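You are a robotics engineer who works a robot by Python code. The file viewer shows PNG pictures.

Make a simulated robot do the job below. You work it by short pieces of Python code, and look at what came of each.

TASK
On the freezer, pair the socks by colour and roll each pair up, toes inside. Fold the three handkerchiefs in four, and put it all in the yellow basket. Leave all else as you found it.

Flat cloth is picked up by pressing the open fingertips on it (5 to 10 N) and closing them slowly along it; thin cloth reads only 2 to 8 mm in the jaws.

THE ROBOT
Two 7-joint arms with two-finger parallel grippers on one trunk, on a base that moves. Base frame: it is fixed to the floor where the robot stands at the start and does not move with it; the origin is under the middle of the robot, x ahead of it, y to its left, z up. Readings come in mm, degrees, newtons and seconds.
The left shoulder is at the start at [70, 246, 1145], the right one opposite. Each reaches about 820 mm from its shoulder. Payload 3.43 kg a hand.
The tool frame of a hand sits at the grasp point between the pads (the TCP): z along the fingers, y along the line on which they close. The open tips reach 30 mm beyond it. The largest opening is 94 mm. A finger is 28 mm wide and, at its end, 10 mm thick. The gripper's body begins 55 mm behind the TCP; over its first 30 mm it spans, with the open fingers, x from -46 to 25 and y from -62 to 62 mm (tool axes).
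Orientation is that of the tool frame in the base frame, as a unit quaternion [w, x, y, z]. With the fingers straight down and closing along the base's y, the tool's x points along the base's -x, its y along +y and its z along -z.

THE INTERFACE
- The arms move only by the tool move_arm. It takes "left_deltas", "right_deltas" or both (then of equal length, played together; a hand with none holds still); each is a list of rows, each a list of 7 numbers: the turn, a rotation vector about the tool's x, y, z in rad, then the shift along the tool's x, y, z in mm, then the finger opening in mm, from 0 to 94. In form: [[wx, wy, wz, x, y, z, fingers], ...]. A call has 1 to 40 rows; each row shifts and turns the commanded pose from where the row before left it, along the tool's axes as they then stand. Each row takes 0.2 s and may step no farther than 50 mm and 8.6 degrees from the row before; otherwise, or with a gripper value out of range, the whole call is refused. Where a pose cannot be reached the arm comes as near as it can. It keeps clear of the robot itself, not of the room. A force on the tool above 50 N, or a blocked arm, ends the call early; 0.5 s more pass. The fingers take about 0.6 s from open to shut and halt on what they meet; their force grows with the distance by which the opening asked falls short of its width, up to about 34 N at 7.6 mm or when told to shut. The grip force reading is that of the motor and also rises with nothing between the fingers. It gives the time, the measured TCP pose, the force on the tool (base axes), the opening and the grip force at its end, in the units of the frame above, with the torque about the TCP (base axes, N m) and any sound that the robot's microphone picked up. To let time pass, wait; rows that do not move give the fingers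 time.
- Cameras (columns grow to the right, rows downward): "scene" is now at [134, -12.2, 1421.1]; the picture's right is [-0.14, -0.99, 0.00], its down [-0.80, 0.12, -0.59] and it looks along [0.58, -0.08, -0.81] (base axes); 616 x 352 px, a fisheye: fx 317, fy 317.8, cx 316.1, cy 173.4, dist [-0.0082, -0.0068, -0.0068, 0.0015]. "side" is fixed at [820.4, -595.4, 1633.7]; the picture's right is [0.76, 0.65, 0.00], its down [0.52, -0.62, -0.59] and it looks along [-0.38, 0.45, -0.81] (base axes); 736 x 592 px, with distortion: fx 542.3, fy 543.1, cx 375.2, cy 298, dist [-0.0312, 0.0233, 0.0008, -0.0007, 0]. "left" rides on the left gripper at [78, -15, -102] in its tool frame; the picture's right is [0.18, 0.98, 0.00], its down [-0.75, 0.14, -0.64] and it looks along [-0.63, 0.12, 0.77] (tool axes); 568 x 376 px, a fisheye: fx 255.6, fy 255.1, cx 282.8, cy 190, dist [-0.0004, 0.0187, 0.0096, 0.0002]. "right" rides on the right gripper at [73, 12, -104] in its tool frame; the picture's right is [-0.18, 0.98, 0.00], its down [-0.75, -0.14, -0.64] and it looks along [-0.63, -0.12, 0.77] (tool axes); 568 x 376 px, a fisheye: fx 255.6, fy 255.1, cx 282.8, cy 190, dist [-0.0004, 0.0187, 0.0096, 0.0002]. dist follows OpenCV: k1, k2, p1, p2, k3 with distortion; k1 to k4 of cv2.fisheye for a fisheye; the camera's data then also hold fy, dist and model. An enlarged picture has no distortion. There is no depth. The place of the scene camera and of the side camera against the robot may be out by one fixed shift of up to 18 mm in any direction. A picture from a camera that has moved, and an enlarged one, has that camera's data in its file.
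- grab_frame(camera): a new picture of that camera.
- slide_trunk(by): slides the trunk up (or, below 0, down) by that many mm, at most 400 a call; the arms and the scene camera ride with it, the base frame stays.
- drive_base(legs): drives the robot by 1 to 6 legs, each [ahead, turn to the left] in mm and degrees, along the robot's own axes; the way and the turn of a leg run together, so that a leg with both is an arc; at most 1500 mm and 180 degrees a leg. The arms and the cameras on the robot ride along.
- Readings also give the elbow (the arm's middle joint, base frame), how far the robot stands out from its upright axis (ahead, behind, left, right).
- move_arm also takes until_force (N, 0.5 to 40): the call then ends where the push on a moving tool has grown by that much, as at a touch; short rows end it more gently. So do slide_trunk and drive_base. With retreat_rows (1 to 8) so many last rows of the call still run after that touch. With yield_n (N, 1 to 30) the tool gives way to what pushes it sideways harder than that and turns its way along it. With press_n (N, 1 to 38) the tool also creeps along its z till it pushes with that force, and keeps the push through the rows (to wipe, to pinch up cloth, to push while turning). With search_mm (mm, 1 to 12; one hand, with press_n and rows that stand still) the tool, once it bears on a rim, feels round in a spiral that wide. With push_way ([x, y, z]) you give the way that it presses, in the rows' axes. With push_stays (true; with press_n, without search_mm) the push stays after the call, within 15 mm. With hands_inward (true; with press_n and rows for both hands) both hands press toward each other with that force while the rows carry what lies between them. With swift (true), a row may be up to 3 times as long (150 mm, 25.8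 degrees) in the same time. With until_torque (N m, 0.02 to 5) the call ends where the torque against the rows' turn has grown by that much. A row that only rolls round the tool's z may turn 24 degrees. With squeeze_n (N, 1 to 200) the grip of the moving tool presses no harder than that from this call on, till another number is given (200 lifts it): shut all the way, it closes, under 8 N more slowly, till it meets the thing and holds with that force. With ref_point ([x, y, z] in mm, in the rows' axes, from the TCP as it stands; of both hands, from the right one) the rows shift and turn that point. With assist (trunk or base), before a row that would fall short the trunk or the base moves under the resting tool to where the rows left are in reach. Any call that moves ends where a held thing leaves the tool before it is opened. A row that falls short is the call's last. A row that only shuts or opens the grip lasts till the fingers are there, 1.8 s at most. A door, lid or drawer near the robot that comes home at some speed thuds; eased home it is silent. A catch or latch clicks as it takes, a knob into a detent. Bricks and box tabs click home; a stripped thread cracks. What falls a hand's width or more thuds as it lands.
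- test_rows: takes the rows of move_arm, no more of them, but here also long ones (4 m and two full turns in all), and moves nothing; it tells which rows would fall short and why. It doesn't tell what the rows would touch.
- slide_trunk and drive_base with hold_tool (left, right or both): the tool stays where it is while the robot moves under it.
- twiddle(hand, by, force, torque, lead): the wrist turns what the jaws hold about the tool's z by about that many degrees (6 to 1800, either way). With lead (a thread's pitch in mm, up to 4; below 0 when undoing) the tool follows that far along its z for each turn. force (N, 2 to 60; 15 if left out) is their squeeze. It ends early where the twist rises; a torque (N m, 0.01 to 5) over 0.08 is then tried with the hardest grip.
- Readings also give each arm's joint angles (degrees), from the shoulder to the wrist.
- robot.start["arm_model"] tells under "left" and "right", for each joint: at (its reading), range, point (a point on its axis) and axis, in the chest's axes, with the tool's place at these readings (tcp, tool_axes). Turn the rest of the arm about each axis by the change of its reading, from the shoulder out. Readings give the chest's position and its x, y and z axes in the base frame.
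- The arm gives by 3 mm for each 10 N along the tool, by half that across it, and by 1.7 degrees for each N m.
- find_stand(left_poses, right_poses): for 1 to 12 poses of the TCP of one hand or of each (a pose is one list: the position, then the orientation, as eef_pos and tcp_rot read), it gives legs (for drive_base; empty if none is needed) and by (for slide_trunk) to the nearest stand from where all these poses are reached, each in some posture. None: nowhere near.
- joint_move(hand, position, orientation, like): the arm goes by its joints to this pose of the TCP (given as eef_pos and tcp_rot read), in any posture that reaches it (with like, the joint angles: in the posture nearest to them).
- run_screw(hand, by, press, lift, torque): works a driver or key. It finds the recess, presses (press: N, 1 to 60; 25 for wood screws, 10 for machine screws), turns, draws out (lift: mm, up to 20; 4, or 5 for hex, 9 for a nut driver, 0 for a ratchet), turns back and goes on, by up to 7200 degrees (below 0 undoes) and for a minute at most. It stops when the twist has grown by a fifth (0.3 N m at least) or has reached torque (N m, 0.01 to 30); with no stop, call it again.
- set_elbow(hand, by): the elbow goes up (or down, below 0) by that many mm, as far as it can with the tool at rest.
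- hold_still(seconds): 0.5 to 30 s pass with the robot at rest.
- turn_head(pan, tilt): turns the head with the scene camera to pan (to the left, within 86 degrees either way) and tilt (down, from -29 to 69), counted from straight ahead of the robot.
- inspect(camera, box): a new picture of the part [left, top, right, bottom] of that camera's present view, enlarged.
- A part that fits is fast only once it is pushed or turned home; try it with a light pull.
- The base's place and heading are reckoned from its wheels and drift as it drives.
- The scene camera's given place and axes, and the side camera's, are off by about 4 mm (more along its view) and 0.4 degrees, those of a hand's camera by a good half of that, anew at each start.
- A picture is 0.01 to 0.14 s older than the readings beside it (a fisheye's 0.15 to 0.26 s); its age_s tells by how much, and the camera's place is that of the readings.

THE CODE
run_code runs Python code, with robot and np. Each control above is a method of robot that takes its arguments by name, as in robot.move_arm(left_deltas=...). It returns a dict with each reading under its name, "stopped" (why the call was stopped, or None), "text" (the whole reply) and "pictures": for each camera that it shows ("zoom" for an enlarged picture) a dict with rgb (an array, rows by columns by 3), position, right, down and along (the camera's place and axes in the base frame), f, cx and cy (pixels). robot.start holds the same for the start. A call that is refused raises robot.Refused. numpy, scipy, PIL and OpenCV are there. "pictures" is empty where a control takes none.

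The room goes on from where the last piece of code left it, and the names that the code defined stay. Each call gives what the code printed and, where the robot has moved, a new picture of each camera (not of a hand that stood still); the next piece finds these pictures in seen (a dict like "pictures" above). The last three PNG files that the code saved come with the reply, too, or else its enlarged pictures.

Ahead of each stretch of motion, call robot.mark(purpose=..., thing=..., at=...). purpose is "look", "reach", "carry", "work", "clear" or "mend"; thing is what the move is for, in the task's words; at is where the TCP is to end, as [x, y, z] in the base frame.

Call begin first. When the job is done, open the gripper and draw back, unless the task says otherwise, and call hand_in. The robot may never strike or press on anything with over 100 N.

Request:
begin()

```text
The code runs in /workdir/runs/start0.
time_s: 0.0
left_eef_pos: [581.4, 80.4, 1064.7]
left_tcp_rot: [0.0, 0.0, 1.0, 0.0]
left_wrist_force: [0.0, 0.0, 0.0]
left_torque: [0.0, 0.0, 0.0]
left_finger_gap: 94.0
left_finger_force: 0.0
left_joint angles: [138.1, -5.5, 22.0, 68.9, 12.7, -83.4, 48.0]
left_elbow: [282.0, 207.0, 1340.0]
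right_eef_pos: [407.3, -311.1, 1049.4]
right_tcp_rot: [0.001, 0.002, 1.0, 0.0]
right_wrist_force: [0.0, 0.0, 0.0]
right_torque: [0.0, 0.0, 0.0]
right_finger_gap: 94.0
right_finger_force: 0.1
right_joint angles: [169.5, -12.5, -17.1, 122.2, 35.6, -61.7, -10.1]
right_elbow: [150.0, -192.0, 1420.0]
trunk travel left (down, up): [-725.0, 115.0]
robot x, y, heading: [2.4, -0.1, -0.1]
stands out: [640.0, 270.0, 310.0, 370.0]
chest position: [0.2, -0.1, 1144.9]
chest axes: [[1.0, 0.0, -0.0001], [0.0, 1.0, 0.0001], [0.0001, -0.0001, 1.0]]
head pan, tilt: [-8.2, 53.8]
at 0 s; pictures: scene, right, left, side
```

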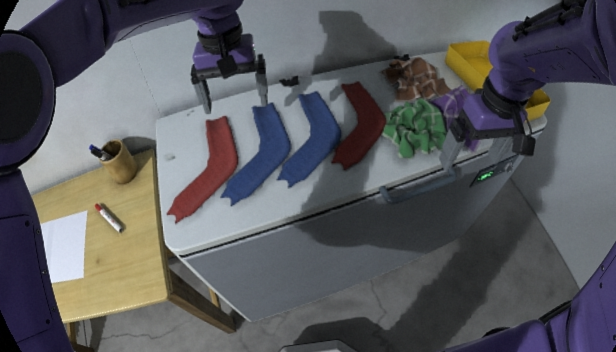

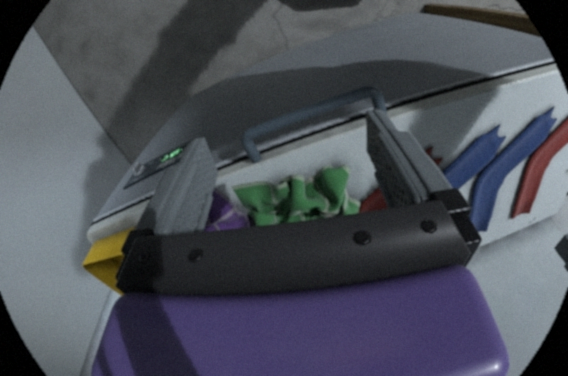

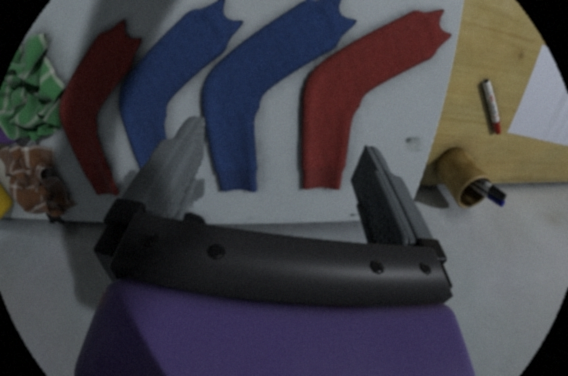

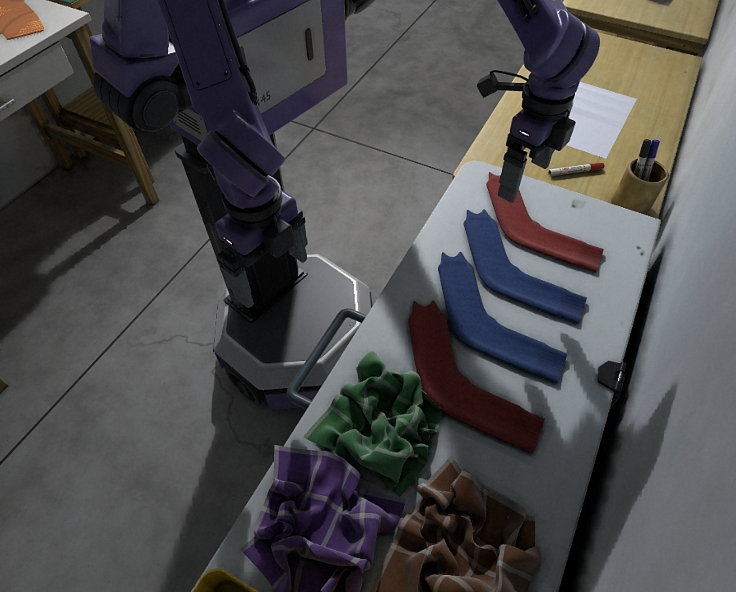

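```python
import numpy as np, cv2
from PIL import Image
print(robot.start.keys())
for k,v in robot.start['pictures'].items():
    print(k,{a:(b if a!='rgb' else b.shape) for a,b in v.items()})
print(robot.start['arm_model'])
r=robot.inspect(camera='side',box=[380,140,680,480])
print(r['text']); print({a:(b if a!='rgb' else b.shape) for a,b in r['pictures']['zoom'].items()})
r=robot.inspect(camera='side',box=[180,330,580,592])
r=robot.inspect(camera='scene',box=[360,20,580,200])
```

```text
dict_keys(['stopped', 'text', 'time_s', 'left_eef_pos', 'left_tcp_rot', 'left_wrist_force', 'left_torque', 'left_finger_gap', 'left_finger_force', 'left_joint angles', 'left_elbow', 'right_eef_pos', 'right_tcp_rot', 'right_wrist_force', 'right_torque', 'right_finger_gap', 'right_finger_force', 'right_joint angles', 'right_elbow', 'trunk travel left (down, up)', 'robot x, y, heading', 'stands out', 'chest position', 'chest axes', 'head pan, tilt', 'pictures', 'arm_model'])
scene {'position': array([ 134. ,  -12.2, 1421.1]), 'right': array([-0.1432, -0.9897,  0.    ]), 'down': array([-0.7987,  0.1156, -0.5905]), 'along': array([ 0.5844, -0.0846, -0.8071]), 'f': 317.0, 'cx': 316.1, 'cy': 173.4, 'fy': 317.8, 'dist': array([-0.0082, -0.0068, -0.0068,  0.0015]), 'model': 'fisheye', 'age_s': 0.236, 'rgb': (352, 616, 3)}
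right {'position': array([ 335. , -298.2, 1152.1]), 'right': array([ 1.841e-01,  9.829e-01, -3.000e-04]), 'down': array([ 0.7512, -0.1406,  0.645 ]), 'along': array([ 0.6339, -0.119 , -0.7642]), 'f': 255.6, 'cx': 282.8, 'cy': 190.0, 'fy': 255.1, 'dist': array([-0.0004,  0.0187,  0.0096,  0.0002]), 'model': 'fisheye', 'age_s': 0.21, 'rgb': (376, 568, 3)}
left {'position': array([ 502.9,   65.6, 1166.1]), 'right': array([-1.845e-01,  9.828e-01, -2.000e-04]), 'down': array([0.7532, 0.1414, 0.6424]), 'along': array([ 0.6314,  0.1184, -0.7664]), 'f': 255.6, 'cx': 282.8, 'cy': 190.0, 'fy': 255.1, 'dist': array([-0.0004,  0.0187,  0.0096,  0.0002]), 'model': 'fisheye', 'age_s': 0.231, 'rgb': (376, 568, 3)}
side {'position': array([ 820.4, -595.4, 1633.7]), 'right': array([0.7632, 0.6462, 0.    ]), 'down': array([ 0.5224, -0.617 , -0.5886]), 'along': array([-0.3804,  0.4492, -0.8084]), 'f': 542.3, 'cx': 375.2, 'cy': 298.0, 'fy': 543.1, 'dist': array([-0.0312,  0.0233,  0.0008, -0.0007,  0.    ]), 'model': 'radial', 'age_s': 0.029, 'rgb': (592, 736, 3)}
{'left': {'at': [138.05, -5.53, 22.03, 68.93, 12.74, -83.35, 48.03], 'range': [[-66.0, 170.0], [-23.0, 147.0], [-147.0, 147.0], [2.0, 144.0], [-164.0, 164.0], [-164.0, 164.0], [-172.0, 172.0]], 'point': [[69.8, 177.1, 0.1], [69.8, 246.3, 0.1], [127.6, 238.0, 64.4], [282.2, 207.4, 195.3], [385.6, 167.7, 186.6], [581.2, 80.6, 110.0], [581.2, 80.6, 55.0]], 'axis': [[0.0, -1.0, 0.0001], [-0.7439, 0.0, 0.6683], [-0.6652, 0.0963, -0.7404], [0.3387, 0.9226, -0.1844], [-0.8601, 0.3831, 0.3369], [-0.6434, -0.5792, 0.5005], [0.0001, 0.0004, 1.0]], 'slides': [False, False, False, False, False, False, False], 'tcp': [581.1, 80.5, -80.0], 'tool_axes': [[-1.0, -0.0005, 0.0001], [-0.0005, 1.0, -0.0004], [-0.0001, -0.0004, -1.0]]}, 'right': {'at':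 [169.5, -12.55, -17.15, 122.17, 35.62, -61.68, -10.08], 'range': [[-66.0, 170.0], [-23.0, 147.0], [-147.0, 147.0], [2.0, 144.0], [-164.0, 164.0], [-164.0, 164.0], [-172.0, 172.0]], 'point': [[69.8, -177.0, 0.1], [69.8, -246.2, 0.1], [85.3, -227.3, 83.5], [149.5, -191.8, 274.7], [245.1, -229.4, 232.3], [406.7, -311.1, 94.7], [406.8, -311.1, 39.7]], 'axis': [[0.0, -1.0, 0.0001], [0.9833, 0.0, -0.1821], [0.1777, 0.2173, 0.9598], [0.2521, 0.9327, -0.2579], [0.7106, -0.3593, -0.605], [-0.1533, -0.8518, -0.501], [0.0016, 0.0006, -1.0]], 'slides': [False, False, False, False, False, False, False], 'tcp': [407.0, -311.0, -95.3], 'tool_axes': [[-1.0, 0.0029, -0.0016], [0.0029, 1.0, 0.0006], [0.0016, 0.0006, -1.0]]}}
1.72 times; it has an f, cx and cy of its own
{'position': array([ 820.4, -595.4, 1633.7]), 'right': array([0.7632, 0.6462, 0.    ]), 'down': array([ 0.5224, -0.617 , -0.5886]), 'along': array([-0.3804,  0.4492, -0.8084]), 'f': 931.4, 'cx': 99.3, 'cy': 274.0, 'age_s': 0.029, 'rgb': (589, 736, 3)}
at 0 s; pictures: 002_zoom.png, 003_zoom.png, 004_zoom.png
```

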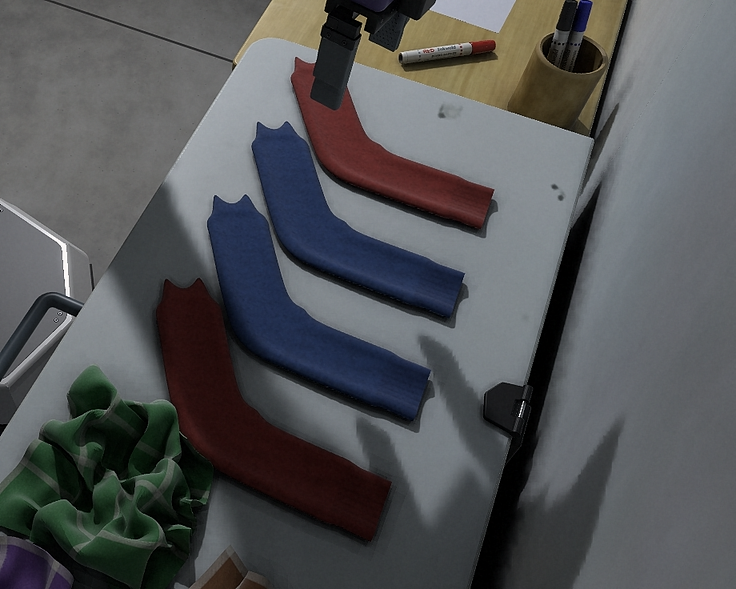

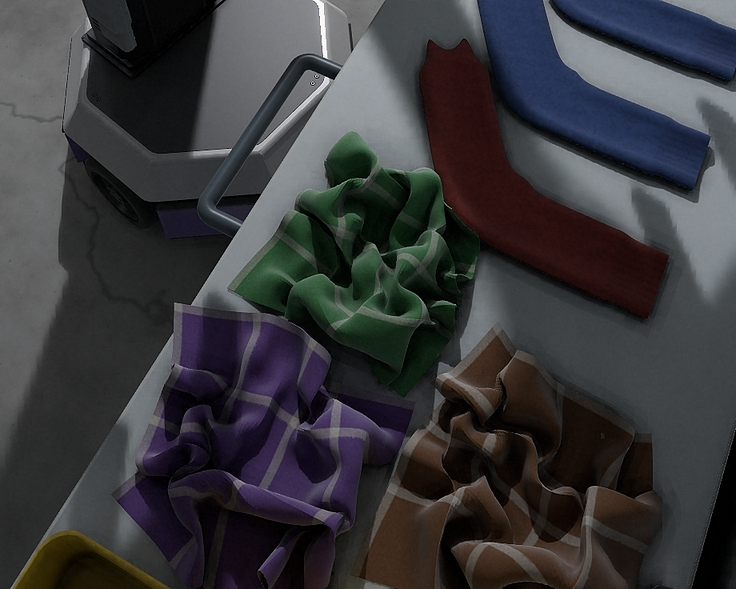

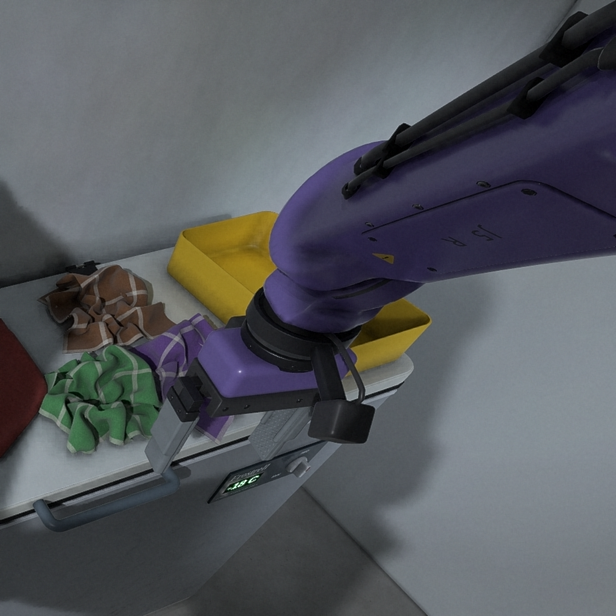

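```python
from scipy.spatial.transform import Rotation as Rot
def camR(c): 
    R=np.stack([c['right'],c['down'],c['along']],1).astype(float)
    u,s,vt=np.linalg.svd(R); return u@vt
def KK(c): return np.array([[c['f'],0,c['cx']],[0,c.get('fy',c['f']),c['cy']],[0,0,1.]])
def ray(c,uv):
    p=np.array(uv,float).reshape(-1,1,2); m=c.get('model')
    if m=='fisheye': q=cv2.fisheye.undistortPoints(p,KK(c),np.array(c['dist'],float))
    elif m=='radial': q=cv2.undistortPoints(p,KK(c),np.array(c['dist'],float))
    else: q=cv2.undistortPoints(p,KK(c),None)
    q=q.reshape(-1,2); d=np.c_[q,np.ones(len(q))]@camR(c).T
    return d/np.linalg.norm(d,axis=1)[:,None]
def proj(c,P):
    P=np.array(P,float).reshape(-1,3); q=(P-c['position'])@camR(c); m=c.get('model')
    if m=='fisheye':
        r=np.hypot(q[:,0],q[:,1]); th=np.arctan2(r,q[:,2]); k=c['dist']
        td=th*(1+k[0]*th**2+k[1]*th**4+k[2]*th**6+k[3]*th**8); s=td/np.maximum(r,1e-9)
        x=q[:,0]*s;y=q[:,1]*s
    else:
        x=q[:,0]/q[:,2];y=q[:,1]/q[:,2]
        if m=='radial':
            k=c['dist'];r2=x*x+y*y;f=1+k[0]*r2+k[1]*r2**2+k[4]*r2**3
            x,y=x*f+2*k[2]*x*y+k[3]*(r2+2*x*x),y*f+k[2]*(r2+2*y*y)+2*k[3]*x*y
    return np.c_[x*c['f']+c['cx'],y*c.get('fy',c['f'])+c['cy']]
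def onz(c,uv,z):
    d=ray(c,uv); t=(z-c['position'][2])/d[:,2]; return c['position']+d*t[:,None]
def tri(*obs):
    A=np.zeros((3,3));b=np.zeros(3);L=[]
    for c,uv in obs:
        d=ray(c,uv)[0];M=np.eye(3)-np.outer(d,d);A+=M;b+=M@c['position'];L.append((M,c['position']))
    p=np.linalg.solve(A,b); return p.round(1),[round(float(np.linalg.norm(M@(p-o))),1) for M,o in L]
def top(c,z,xr=(330,900),yr=(-800,400),s=1.0,grid=50,gain=1.0):
    # picture: up = +x, right = -y
    xs=np.arange(xr[1],xr[0],-1/s);ys=np.arange(yr[1],yr[0],-1/s)
    Y,X=np.meshgrid(ys,xs);P=np.c_[X.ravel(),Y.ravel(),np.full(X.size,z)]
    uv=proj(c,P).astype(np.float32)
    im=cv2.remap(np.ascontiguousarray(c['rgb']),uv[:,0].reshape(X.shape),uv[:,1].reshape(X.shape),cv2.INTER_CUBIC)
    im=np.clip(255*(im/255.)**(1/gain),0,255).astype(np.uint8)
    if grid:
        ov=im.copy()
        for x in range(int(np.ceil(xr[0]/grid))*grid,int(xr[1]),grid):
            v=int(round((xr[1]-x)*s));cv2.line(ov,(0,v),(im.shape[1],v),(255,255,0),1)
        for y in range(int(np.ceil(yr[0]/grid))*grid,int(yr[1]),grid):
            u=int(round((yr[1]-y)*s));cv2.line(ov,(u,0),(u,im.shape[0]),(255,255,0),1)
        im=cv2.addWeighted(ov,0.25,im,0.75,0)
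        for x in range(int(np.ceil(xr[0]/grid))*grid,int(xr[1]),grid):
            cv2.putText(im,str(x),(2,int(round((xr[1]-x)*s))-2),0,0.38,(255,255,0),1)
        for y in range(int(np.ceil(yr[0]/grid))*grid,int(yr[1]),grid):
            cv2.putText(im,str(y),(int(round((yr[1]-y)*s))+2,10),0,0.38,(0,255,255),1)
    return im
def save(n,im): Image.fromarray(im).save(n+'.png')
S0=robot.start['pictures']
zs=robot.inspect(camera='scene',box=[140,50,420,270])['pictures']['zoom']
zl=robot.inspect(camera='left',box=[40,0,500,240])['pictures']['zoom']
zd=robot.inspect(camera='side',box=[380,140,680,480])['pictures']['zoom']
```

```text
at 0 s; pictures: 005_zoom.png, 006_zoom.png, 007_zoom.png
```

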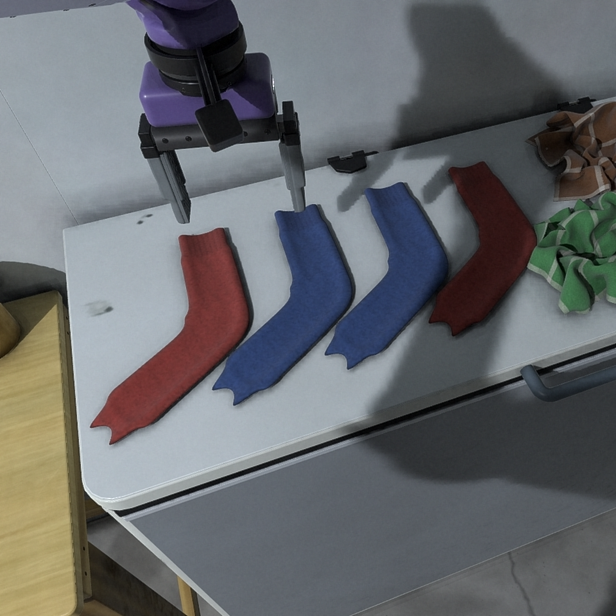

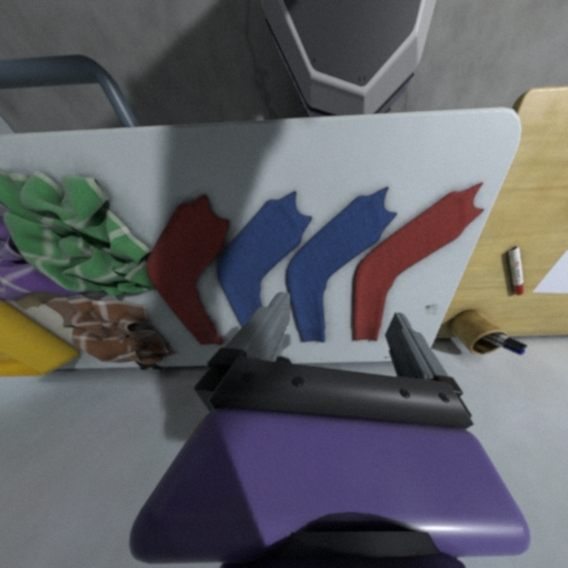

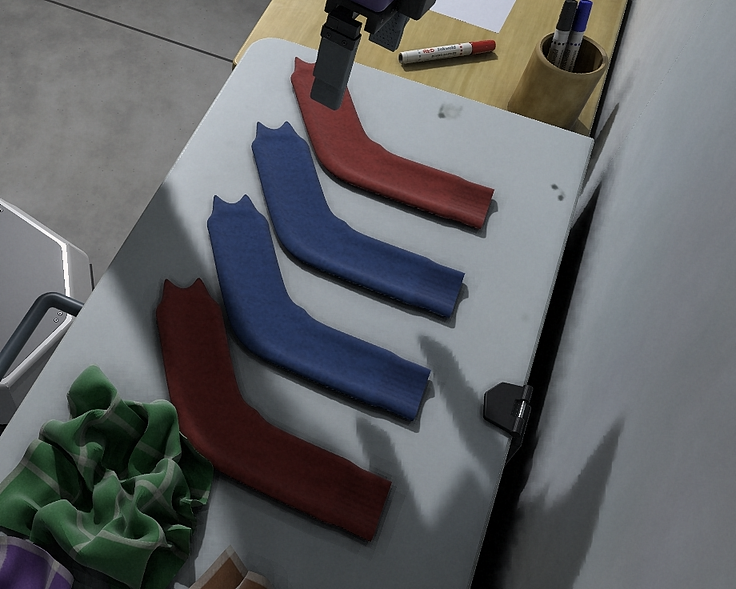

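```python
pts={'stain':((97,308),(432,308),(447,110)),
'b1 tipL':((213,389),(397,213),(288,122)),
'b1 tipR':((234,405),(387,187),(258,123)),
'b2 tipL':((325,354),(312,217),(246,195)),
'b2 tipR':((348,369),(296,191),(216,195)),
'r2 tipL':((429,322),(228,219),(198,278)),
'r2 tipR':((454,336),(205,195),(165,279)),
'r1 cuffL':((179,237),(377,340),(493,189)),
'b1 cuffL':((275,212),(324,341),(464,272)),
}
for k,(a,b,c) in pts.items():
    print(k,tri((zs,a),(zl,b),(zd,c)),tri((zs,a),(zd,c)),tri((zl,b),(zd,c)),tri((zs,a),(zl,b)))
```

```text
stain (array([620.2, 269.8, 878.6]), [3.7, 2.9, 6.3]) (array([620.2, 268.3, 878. ]), [4.9, 4.9]) (array([619.6, 271.1, 874.8]), [4.4, 4.4]) (array([618.7, 269.5, 884.4]), [0.4, 0.4])
b1 tipL (array([492.1, 137.6, 874.8]), [3.2, 7.4, 7.2]) (array([490.9, 132.2, 877. ]), [3.6, 3.6]) (array([488.5, 145.1, 862.7]), [5.9, 5.9]) (array([494.1, 139.7, 877.7]), [4.3, 4.3])
b1 tipR (array([468.4, 114.3, 874.8]), [3.4, 7.4, 8.4]) (array([466.6, 108.8, 878.1]), [4.6, 4.6]) (array([464. , 120.6, 862.5]), [6.6, 6.6]) (array([471.7, 117.1, 876. ]), [3.8, 3.8])
b2 tipL (array([519.5,  17.5, 871.6]), [5.8, 8.3, 8.1]) (array([518.3,  11.1, 877.2]), [4.5, 4.5]) (array([516. ,  21.6, 861.5]), [6.3, 6.3]) (array([522.5,  20.3, 873.2]), [5.8, 5.8])
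b2 tipR (array([495.5,  -5.4, 872.5]), [6.0, 8.2, 7.5]) (array([494.4, -11.7, 878.8]), [3.9, 3.9]) (array([491.6,  -1.6, 862.9]), [5.9, 5.9]) (array([499. ,  -3.1, 872.5]), [6.0, 6.0])
r2 tipL (array([ 546.2, -105.2,  870.1]), [7.3, 7.8, 7.7]) (array([ 545.5, -110.4,  877.5]), [5.0, 5.0]) (array([ 542.6, -103.2,  861.7]), [5.5, 5.5]) (array([ 549.7, -102.7,  870.2]), [6.4, 6.4])
r2 tipR (array([ 522.7, -129.3,  870.8]), [6.8, 8.1, 7.8]) (array([ 521.4, -134.2,  878.8]), [4.4, 4.4]) (array([ 519.2, -127.3,  863.4]), [6.1, 6.1]) (array([ 527.5, -128.2,  867.8]), [6.1, 6.1])
r1 cuffL (array([716.7, 184. , 885.7]), [4.2, 5.0, 5.4]) (array([717.1, 180.1, 887.1]), [3.9, 3.9]) (array([716.5, 187.8, 879.7]), [4.1, 4.1]) (array([694.8, 175.9, 912. ]), [1.4, 1.4])
b1 cuffL (array([745.5,  64.6, 883.6]), [6.2, 6.1, 5.2]) (array([745.4,  59.5, 887.9]), [4.0, 4.0]) (array([744.8,  68.1, 876.9]), [3.6, 3.6]) (array([731.7,  65.4, 900.3]), [5.3, 5.3])
at 0 s; pictures: none, as the robot has not moved
```

```python
save('t1',top(S0['scene'],870,xr=(300,1050),yr=(-950,400),s=0.9,gain=1.2))
save('t2',top(S0['side'],870,xr=(300,1050),yr=(-950,400),s=0.9,gain=1.4))
save('t3',top(S0['left'],870,xr=(300,1050),yr=(-950,400),s=0.9,gain=1.4))
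```

```text
at 0 s; pictures: t1.png, t2.png, t3.png
```

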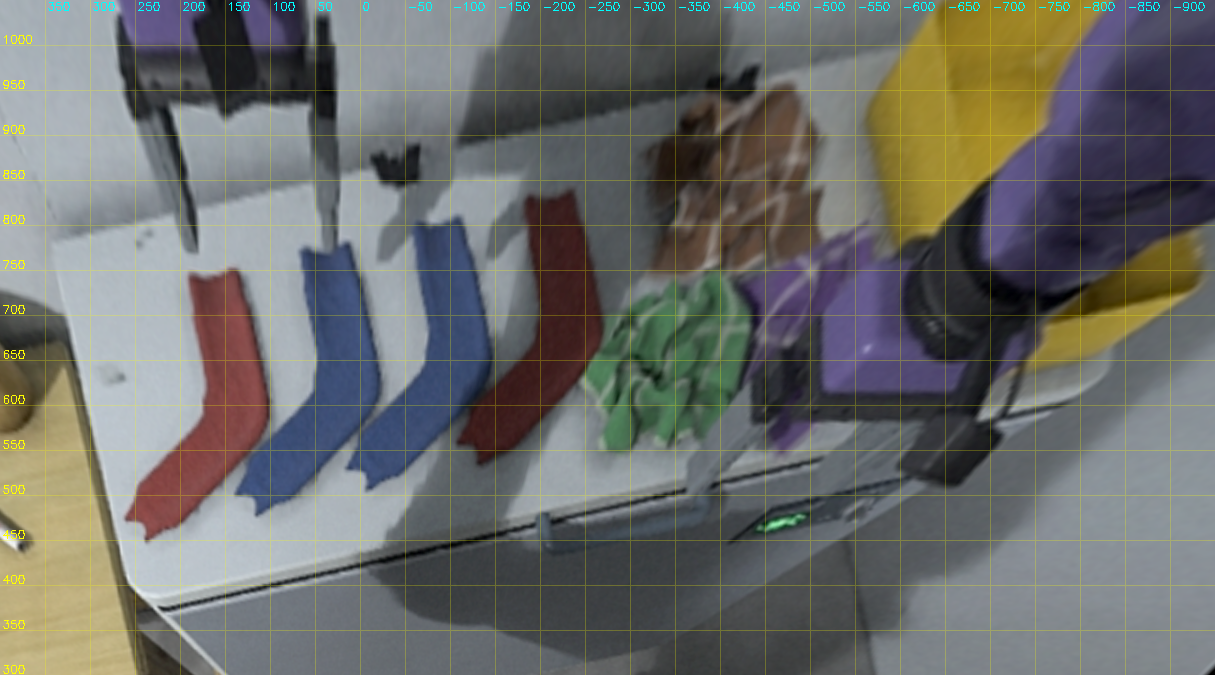

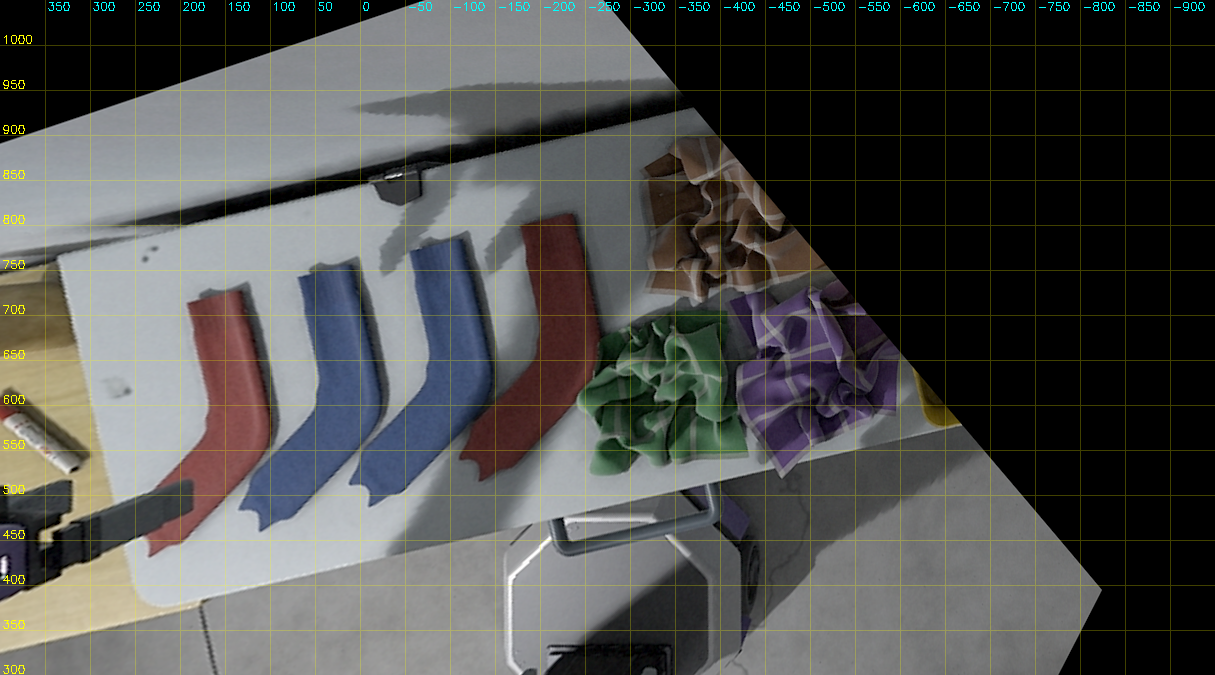

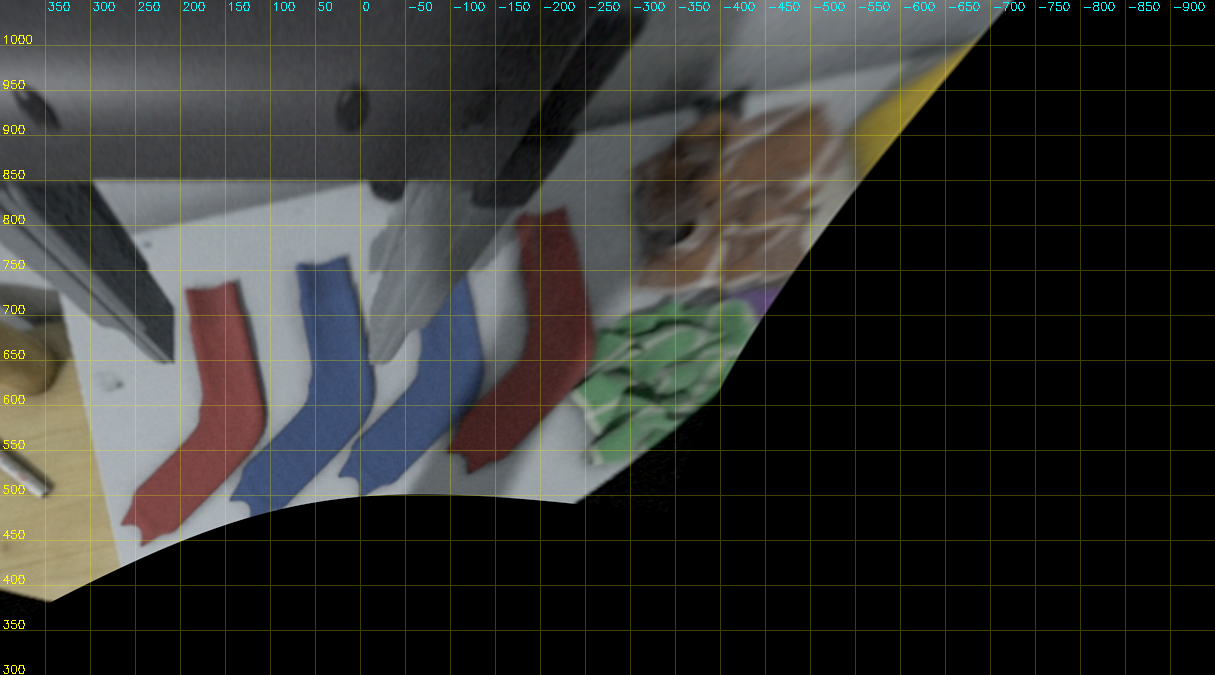

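```python
def br(im,g=1.5): return np.clip(255*(im/255.)**(1/g),0,255).astype(np.uint8)
z1=robot.inspect(camera='side',box=[480,280,600,400])['pictures']['zoom']; save('a',br(z1['rgb']))
z2=robot.inspect(camera='side',box=[400,200,520,340])['pictures']['zoom']; save('b',br(z2['rgb']))
z3=robot.inspect(camera='scene',box=[190,90,330,230])['pictures']['zoom']; save('c',br(z3['rgb'],1.2))
```

```text
at 0 s; pictures: a.png, b.png, c.png
```

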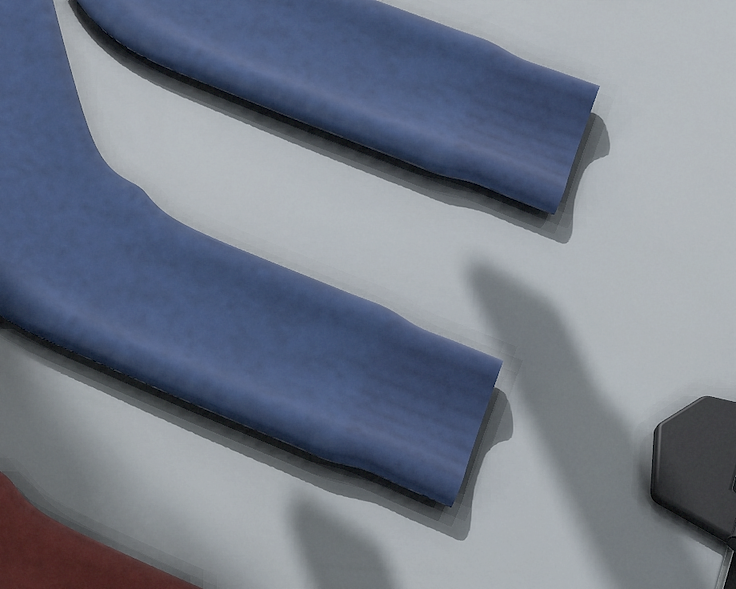

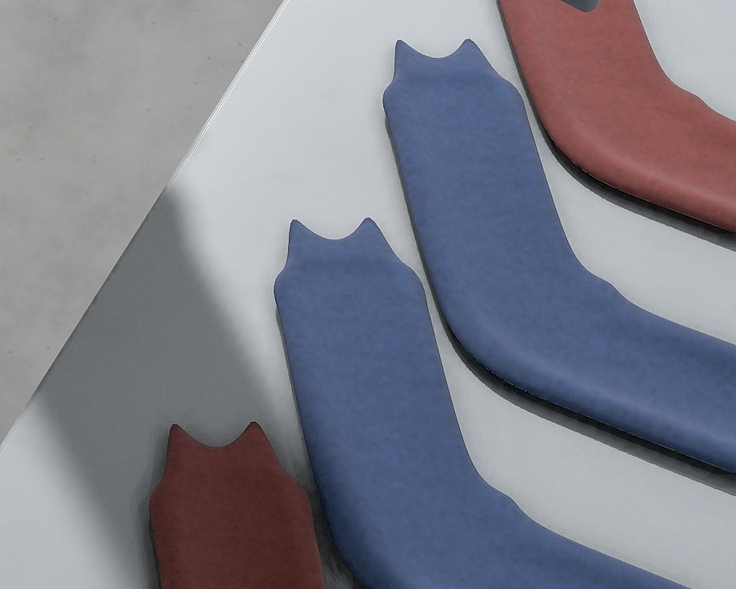

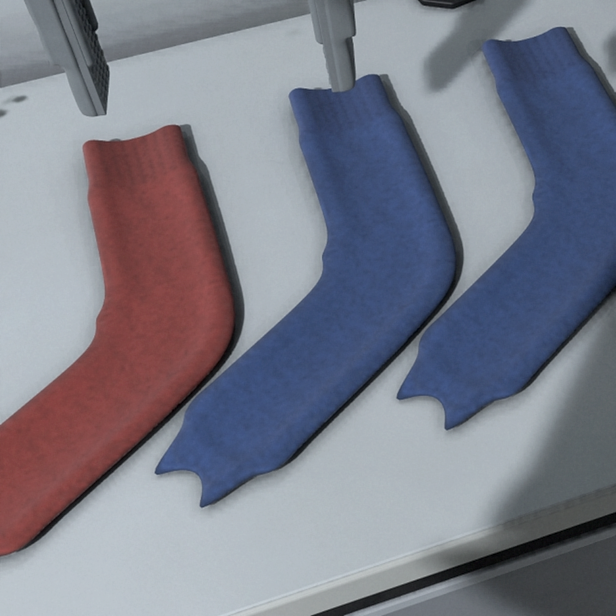

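```python
def q2R(q): return Rot.from_quat([q[1],q[2],q[3],q[0]]).as_matrix()
def R2q(R):
    q=Rot.from_matrix(R).as_quat(); return [q[3],q[0],q[1],q[2]]
ST=dict(robot.start)
def pose(h,st=None):
    st=st or ST; return np.array(st[h+'_eef_pos'],float),q2R(st[h+'_tcp_rot'])
def tips(h,st=None):
    st=st or ST; p,R=pose(h,st); g=st[h+'_finger_gap']/2
    L=[[x,s*y,30] for s in(1,-1) for x,y in((14,g),(14,g+10),(-14,g+10),(-14,g))]
    return p+np.array(L)@R.T
def over(c,P,g=1.6):
    im=br(c['rgb'],g).copy(); uv=proj(c,P)
    for k in range(0,len(uv),4): cv2.polylines(im,[np.round(uv[k:k+4]).astype(np.int32)],True,(255,255,0),1)
    print(uv.round(0).tolist()); return im
za=robot.inspect(camera='side',box=[470,110,590,210])['pictures']['zoom']; save('a',over(za,tips('left'),2))
zb=robot.inspect(camera='side',box=[210,200,340,320])['pictures']['zoom']; save('b',over(zb,tips('right'),2))
zc=robot.inspect(camera='scene',box=[180,40,290,130])['pictures']['zoom']; save('c',over(zc,tips('left'),1.3))
```

```text
[[416.0, 315.0], [434.0, 298.0], [521.0, 339.0], [503.0, 357.0], [241.0, 489.0], [222.0, 508.0], [311.0, 555.0], [330.0, 535.0]]
[[493.0, 265.0], [516.0, 246.0], [582.0, 291.0], [559.0, 311.0], [261.0, 453.0], [235.0, 475.0], [301.0, 526.0], [327.0, 504.0]]
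[[196.0, 496.0], [168.0, 499.0], [174.0, 448.0], [201.0, 445.0], [453.0, 471.0], [480.0, 469.0], [477.0, 419.0], [451.0, 421.0]]
at 0 s; pictures: a.png, b.png, c.png
```

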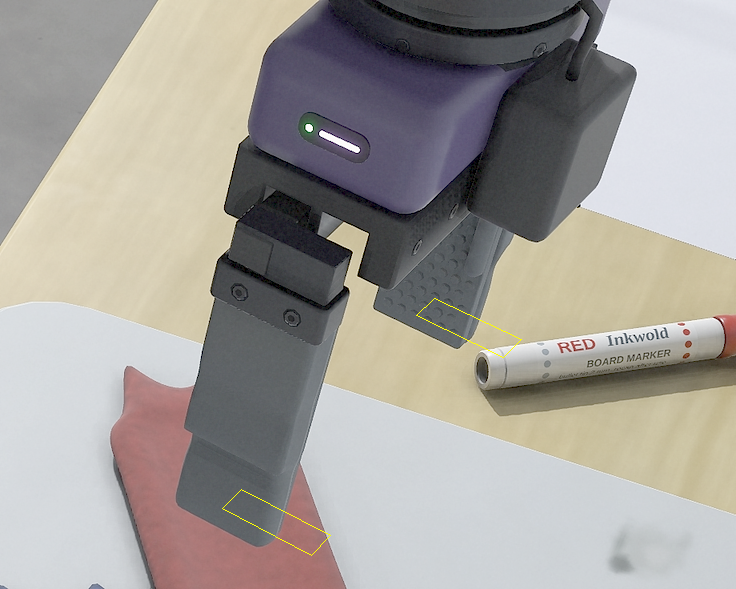

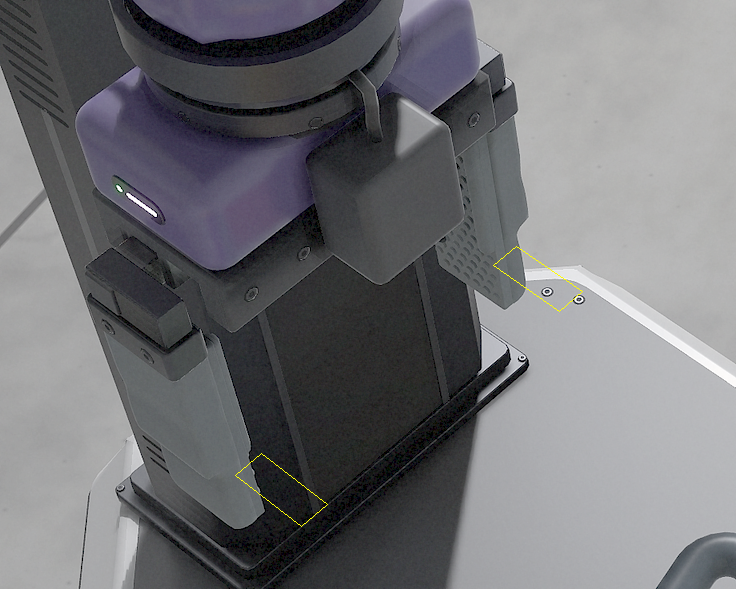

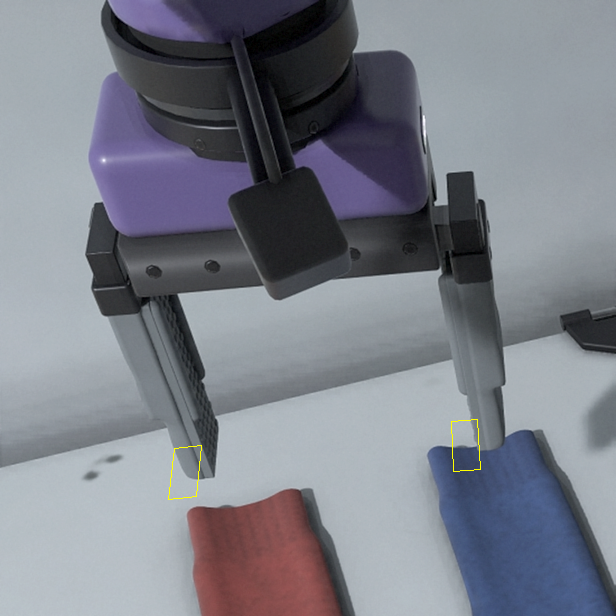

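```python
from scipy.optimize import least_squares
TL=tips('left');TR=tips('right')
known=[('side',za,TL[0],(373,309)),('side',za,TL[3],(459,351)),('side',za,TL[5],(174,503)),('side',za,TL[6],(264,550)),
('side',zb,TR[3],(505,311)),('side',zb,TR[6],(243,532)),
('scene',zc,TL[0],(214,477)),('scene',zc,TL[1],(187,479)),('scene',zc,TL[4],(477,450)),('scene',zc,TL[5],(504,448))]
shared=[[('scene',zs,a),('left',zl,b),('side',zd,c)] for a,b,c in pts.values()]
def adj(c,p):
    d=dict(c); R=Rot.from_rotvec(np.radians(p[3:6])).as_matrix()
    d['position']=c['position']+p[:3]
    for k in('right','down','along'): d[k]=R@c[k]
    return d
names=['scene','side','left']
def fit(known,shared):
    X0=np.array([tri(*[(c,uv) for n,c,uv in o])[0] for o in shared])
    def res(x):
        P={n:x[6*i:6*i+6] for i,n in enumerate(names)};X=x[6*len(names):].reshape(-1,3);r=[]
        for n,c,p,uv in known: r+=list((proj(adj(c,P[n]),p)[0]-uv)/c['f']*np.linalg.norm(p-c['position'])/0.7)
        for o,p in zip(shared,X):
            for n,c,uv in o: r+=list((proj(adj(c,P[n]),p)[0]-uv)/c['f']*np.linalg.norm(p-c['position'])/1.5)
        for n in names:
            r+=list(P[n][:3]/(12 if n in('scene','side') else 2))+list(P[n][3:]/(0.3 if n in('scene','side') else 0.2))
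        return np.array(r)
    s=least_squares(res,np.r_[np.zeros(6*len(names)),X0.ravel()])
    return {n:s.x[6*i:6*i+6] for i,n in enumerate(names)},s.x[6*len(names):].reshape(-1,3),s.fun
CAL,X,f=fit(known,shared)
for n in CAL: print(n,CAL[n].round(2))
print(X.round(1)); print(f.round(1))
```

```text
scene [ 2.07 11.55 -8.8  -0.08  0.14 -0.18]
side [ 5.07 11.71 -8.41  0.13 -0.02 -0.23]
left [ 1.22 -0.2   0.04 -0.02 -0.08  0.09]
[[ 627.1  282.4  866.3]
 [ 495.5  146.5  865.9]
 [ 471.9  122.4  866.9]
 [ 523.1   24.4  866.2]
 [ 498.9    1.4  868.1]
 [ 549.   -98.1  867.4]
 [ 526.1 -121.7  868.3]
 [ 723.9  193.1  875.9]
 [ 751.2   71.3  876.8]]
[-0.4 -0.1  0.1  0.1  0.1  0.2 -0.1  0.2  0.4  0.3 -0.4 -0.4  0.7 -0.5
 -0.  -0.1 -0.6  0.3 -0.4 -0.1  0.7  0.3  0.3 -0.1  0.6 -0.3 -0.8  0.2
 -0.6  0.3 -0.5 -0.3  0.3  0.1  0.1 -0.1  0.3 -0.  -0.1  0.2 -0.2 -0.
  0.3 -0.1 -0.3 -0.  -0.1  0.  -0.2  0.1  0.7  0.5  0.1  0.4  0.1 -0.5
  0.1 -0.2  0.1 -0.3  0.5  0.3 -0.1 -0.3 -0.  -0.4  0.   0.1  0.2  0.
  0.5  0.5 -0.4  0.1  0.2  1.  -0.7 -0.3  0.5 -0.6  0.4  1.  -0.7  0.4
 -0.1 -0.8  0.6 -0.1  0.  -0.1 -0.4  0.5]
at 0 s; pictures: none, as the robot has not moved
```

```python
CAL['right']=np.zeros(6)
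def C(name,pic): return adj(pic,CAL[name])
def grab(name): return C(name,robot.grab_frame(camera=name)['pictures'][name])
def zoom(name,box): return C(name,robot.inspect(camera=name,box=[int(b) for b in box])['pictures']['zoom'])
cs=C('side',S0['side']); ZT=865.
e=onz(cs,[(452,180),(200,572),(659,219),(560,590),(480,161)],ZT); print(e.round(1))
print(np.degrees(np.arctan2(*(e[0]-e[1])[[1,0]])),np.degrees(np.arctan2(*(e[2]-e[3])[[1,0]])),np.degrees(np.arctan2(*(e[2]-e[4])[[1,0]])))
zz=zoom('scene',[420,20,570,170]); save('a',br(zz['rgb'],1.3))
zr=zoom('right',[60,120,260,320]); save('b',br(zr['rgb'],1.3))
```

```text
[[ 396.6  176.2  865. ]
 [ 576.2 -631.9  865. ]
 [ 772.2  348.5  865. ]
 [ 938.2 -354.9  865. ]
 [ 407.7  264.3  865. ]]
102.52760483347076 103.2785874379968 13.003339076828258
at 0 s; pictures: a.png, b.png
```

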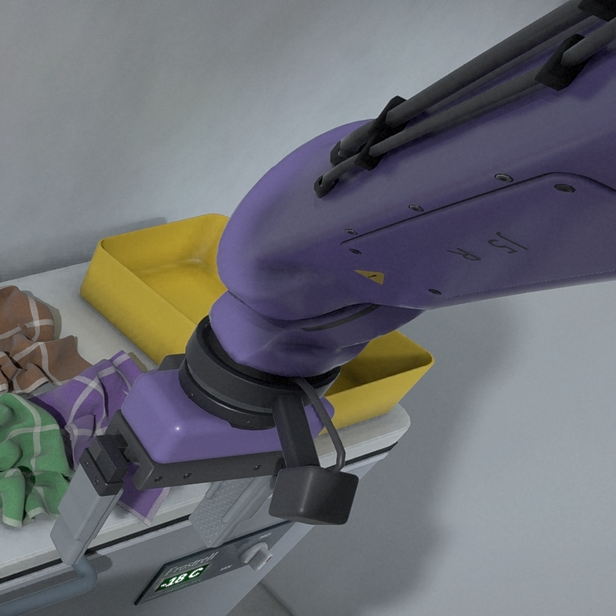

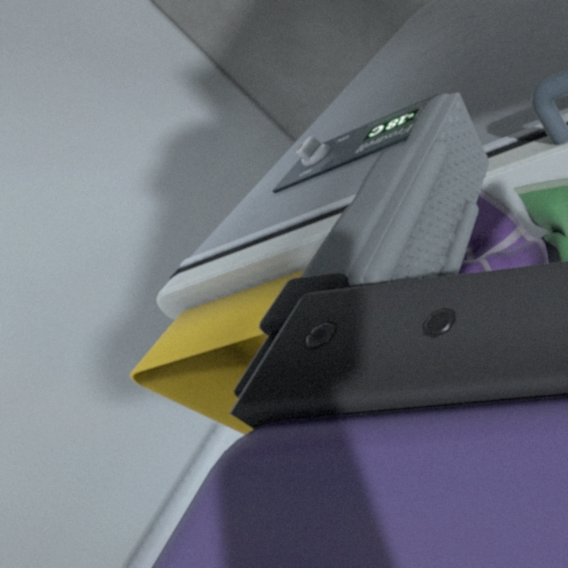

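```python
TH=np.radians(13.0); RF=Rot.from_rotvec([0,0,TH]).as_matrix()
def W(p): return np.array(p,float)@RF.T+[0,0,ZT]     # lid (u,v,h) -> base
def Fr(p): return (np.array(p,float)-[0,0,ZT])@RF
def topF(c,h=0,ur=(380,880),vr=(-1000,200),s=1.0,grid=50,gain=1.4):
    us=np.arange(ur[1],ur[0],-1/s);vs=np.arange(vr[1],vr[0],-1/s)
    V,U=np.meshgrid(vs,us);P=W(np.c_[U.ravel(),V.ravel(),np.full(U.size,h)])
    uv=proj(c,P).astype(np.float32)
    im=cv2.remap(np.ascontiguousarray(c['rgb']),uv[:,0].reshape(U.shape),uv[:,1].reshape(U.shape),cv2.INTER_CUBIC)
    im=br(im,gain)
    if grid:
        ov=im.copy(); U_=range(int(np.ceil(ur[0]/grid))*grid,int(ur[1]),grid);V_=range(int(np.ceil(vr[0]/grid))*grid,int(vr[1]),grid)
        for x in U_: v=int(round((ur[1]-x)*s));cv2.line(ov,(0,v),(im.shape[1],v),(255,255,0),1)
        for y in V_: u=int(round((vr[1]-y)*s));cv2.line(ov,(u,0),(u,im.shape[0]),(255,255,0),1)
        im=cv2.addWeighted(ov,0.25,im,0.75,0)
        for x in U_: cv2.putText(im,str(x),(2,int(round((ur[1]-x)*s))-2),0,0.4,(255,255,0),1)
        for y in V_: cv2.putText(im,str(y),(int(round((vr[1]-y)*s))+2,11),0,0.4,(0,255,255),1)
    return im
def boxF(c,ur,vr,h=(0,30)):
    P=W([[u,v,z] for u in ur for v in vr for z in h]);uv=proj(c,P);H,Wd=c['rgb'].shape[:2]
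    return [max(0,uv[:,0].min()),max(0,uv[:,1].min()),min(Wd,uv[:,0].max()),min(H,uv[:,1].max())]
def ztop(name,ur,vr,h=0,s=2,grid=50,gain=1.5):
    c=grab(name); z=zoom(name,boxF(c,ur,vr,(h,h))); return topF(z,h,ur,vr,s,grid,gain)
save('a',ztop('side',(400,860),(-460,180),h=8,s=1.8))
save('b',ztop('scene',(400,860),(-460,180),h=8,s=1.8,gain=1.2))
for hh in (0,60,80,100):
    print(hh,Fr(onz(zz,[(100,241),(220,214),(434,362),(82,292),(400,403)],ZT+hh)).round(0).tolist())
print(Fr(tri((zz,(434,362)),(zr,(131,377)))[0]),tri((zz,(434,362)),(zr,(131,377))))
print('base front',Fr(onz(cs,[(370,292),(358,278),(318,255),(345,370)],280)).round(0))
```

```text
0 [[866.0, -847.0, 0.0], [864.0, -1060.0, 0.0], [496.0, -1051.0, 0.0], [771.0, -745.0, 0.0], [456.0, -950.0, 0.0]]
60 [[786.0, -757.0, 60.0], [783.0, -948.0, 60.0], [456.0, -940.0, 60.0], [701.0, -667.0, 60.0], [421.0, -849.0, 60.0]]
80 [[759.0, -727.0, 80.0], [757.0, -910.0, 80.0], [443.0, -902.0, 80.0], [678.0, -641.0, 80.0], [409.0, -816.0, 80.0]]
100 [[732.0, -698.0, 100.0], [730.0, -872.0, 100.0], [429.0, -865.0, 100.0], [654.0, -615.0, 100.0], [397.0, -782.0, 100.0]]
[ 449.60277724 -918.06865903   71.4       ] (array([ 644.6, -793.4,  936.4]), [1.2, 1.2])
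base front [[ 204.  135. -585.]
 [ 145.  167. -585.]
 [ -16.  191. -585.]
 [ 267. -139. -585.]]
at 0 s; pictures: a.png, b.png
```

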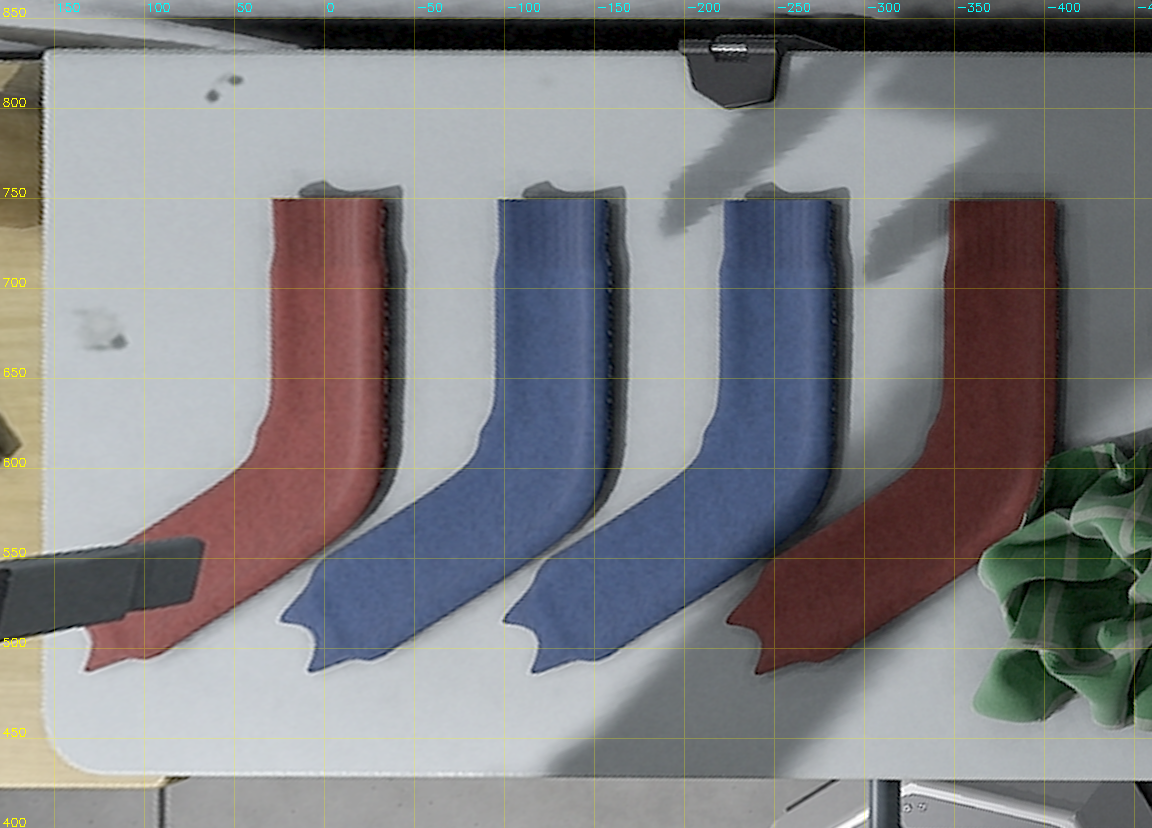

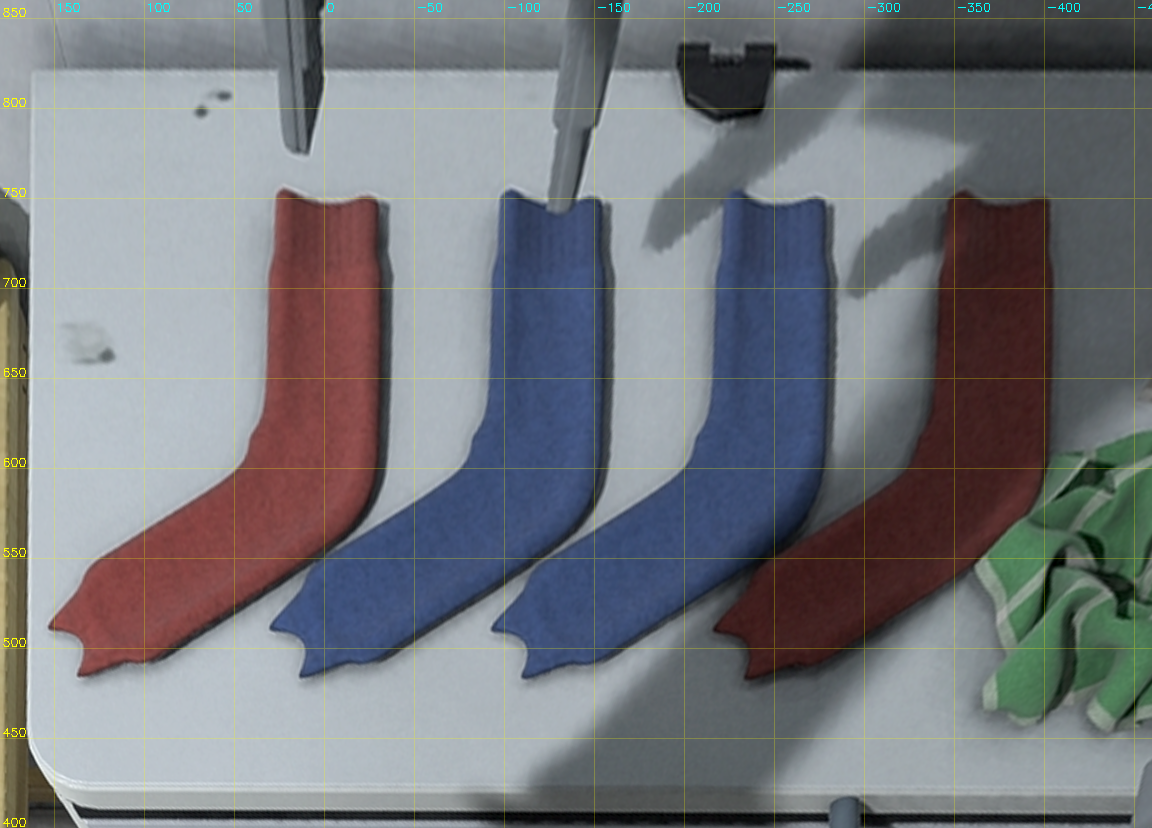

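```python
zb1=zoom('side',[200,230,390,420]); save('a',br(zb1['rgb'],1.6))
zb2=zoom('scene',[220,220,440,352]); save('b',br(zb2['rgb'],1.6))
zb3=zoom('right',[200,0,480,140]); save('c',br(zb3['rgb'],1.6))
def Rd(yaw=0,pitch=0,roll=0):
    # fingers down, closing along v at yaw 0; pitch: tips lean toward local +u ; roll: tips lean toward local +v
    R0=np.array([[-1,0,0],[0,1,0],[0,0,-1.]])
    return RF@Rot.from_euler('z',yaw,degrees=True).as_matrix()@Rot.from_euler('y',-pitch,degrees=True).as_matrix()@Rot.from_euler('x',roll,degrees=True).as_matrix()@R0
def P7(p,R): return [float(x) for x in list(W(p))+R2q(R)]
print(robot.find_stand(left_poses=[P7((530,100,30),Rd(-60)),P7((530,-275,30),Rd(-60)),P7((750,-50,30),Rd(0))],
  right_poses=[P7((700,-2,30),Rd(0,20)),P7((700,-377,30),Rd(0)),P7((700,-830,60),Rd(0,15)),P7((520,-830,60),Rd(0))])['text'])
```

```text
legs: None
by: None
at 0 s; pictures: scene, side, a.png, b.png, c.png
```

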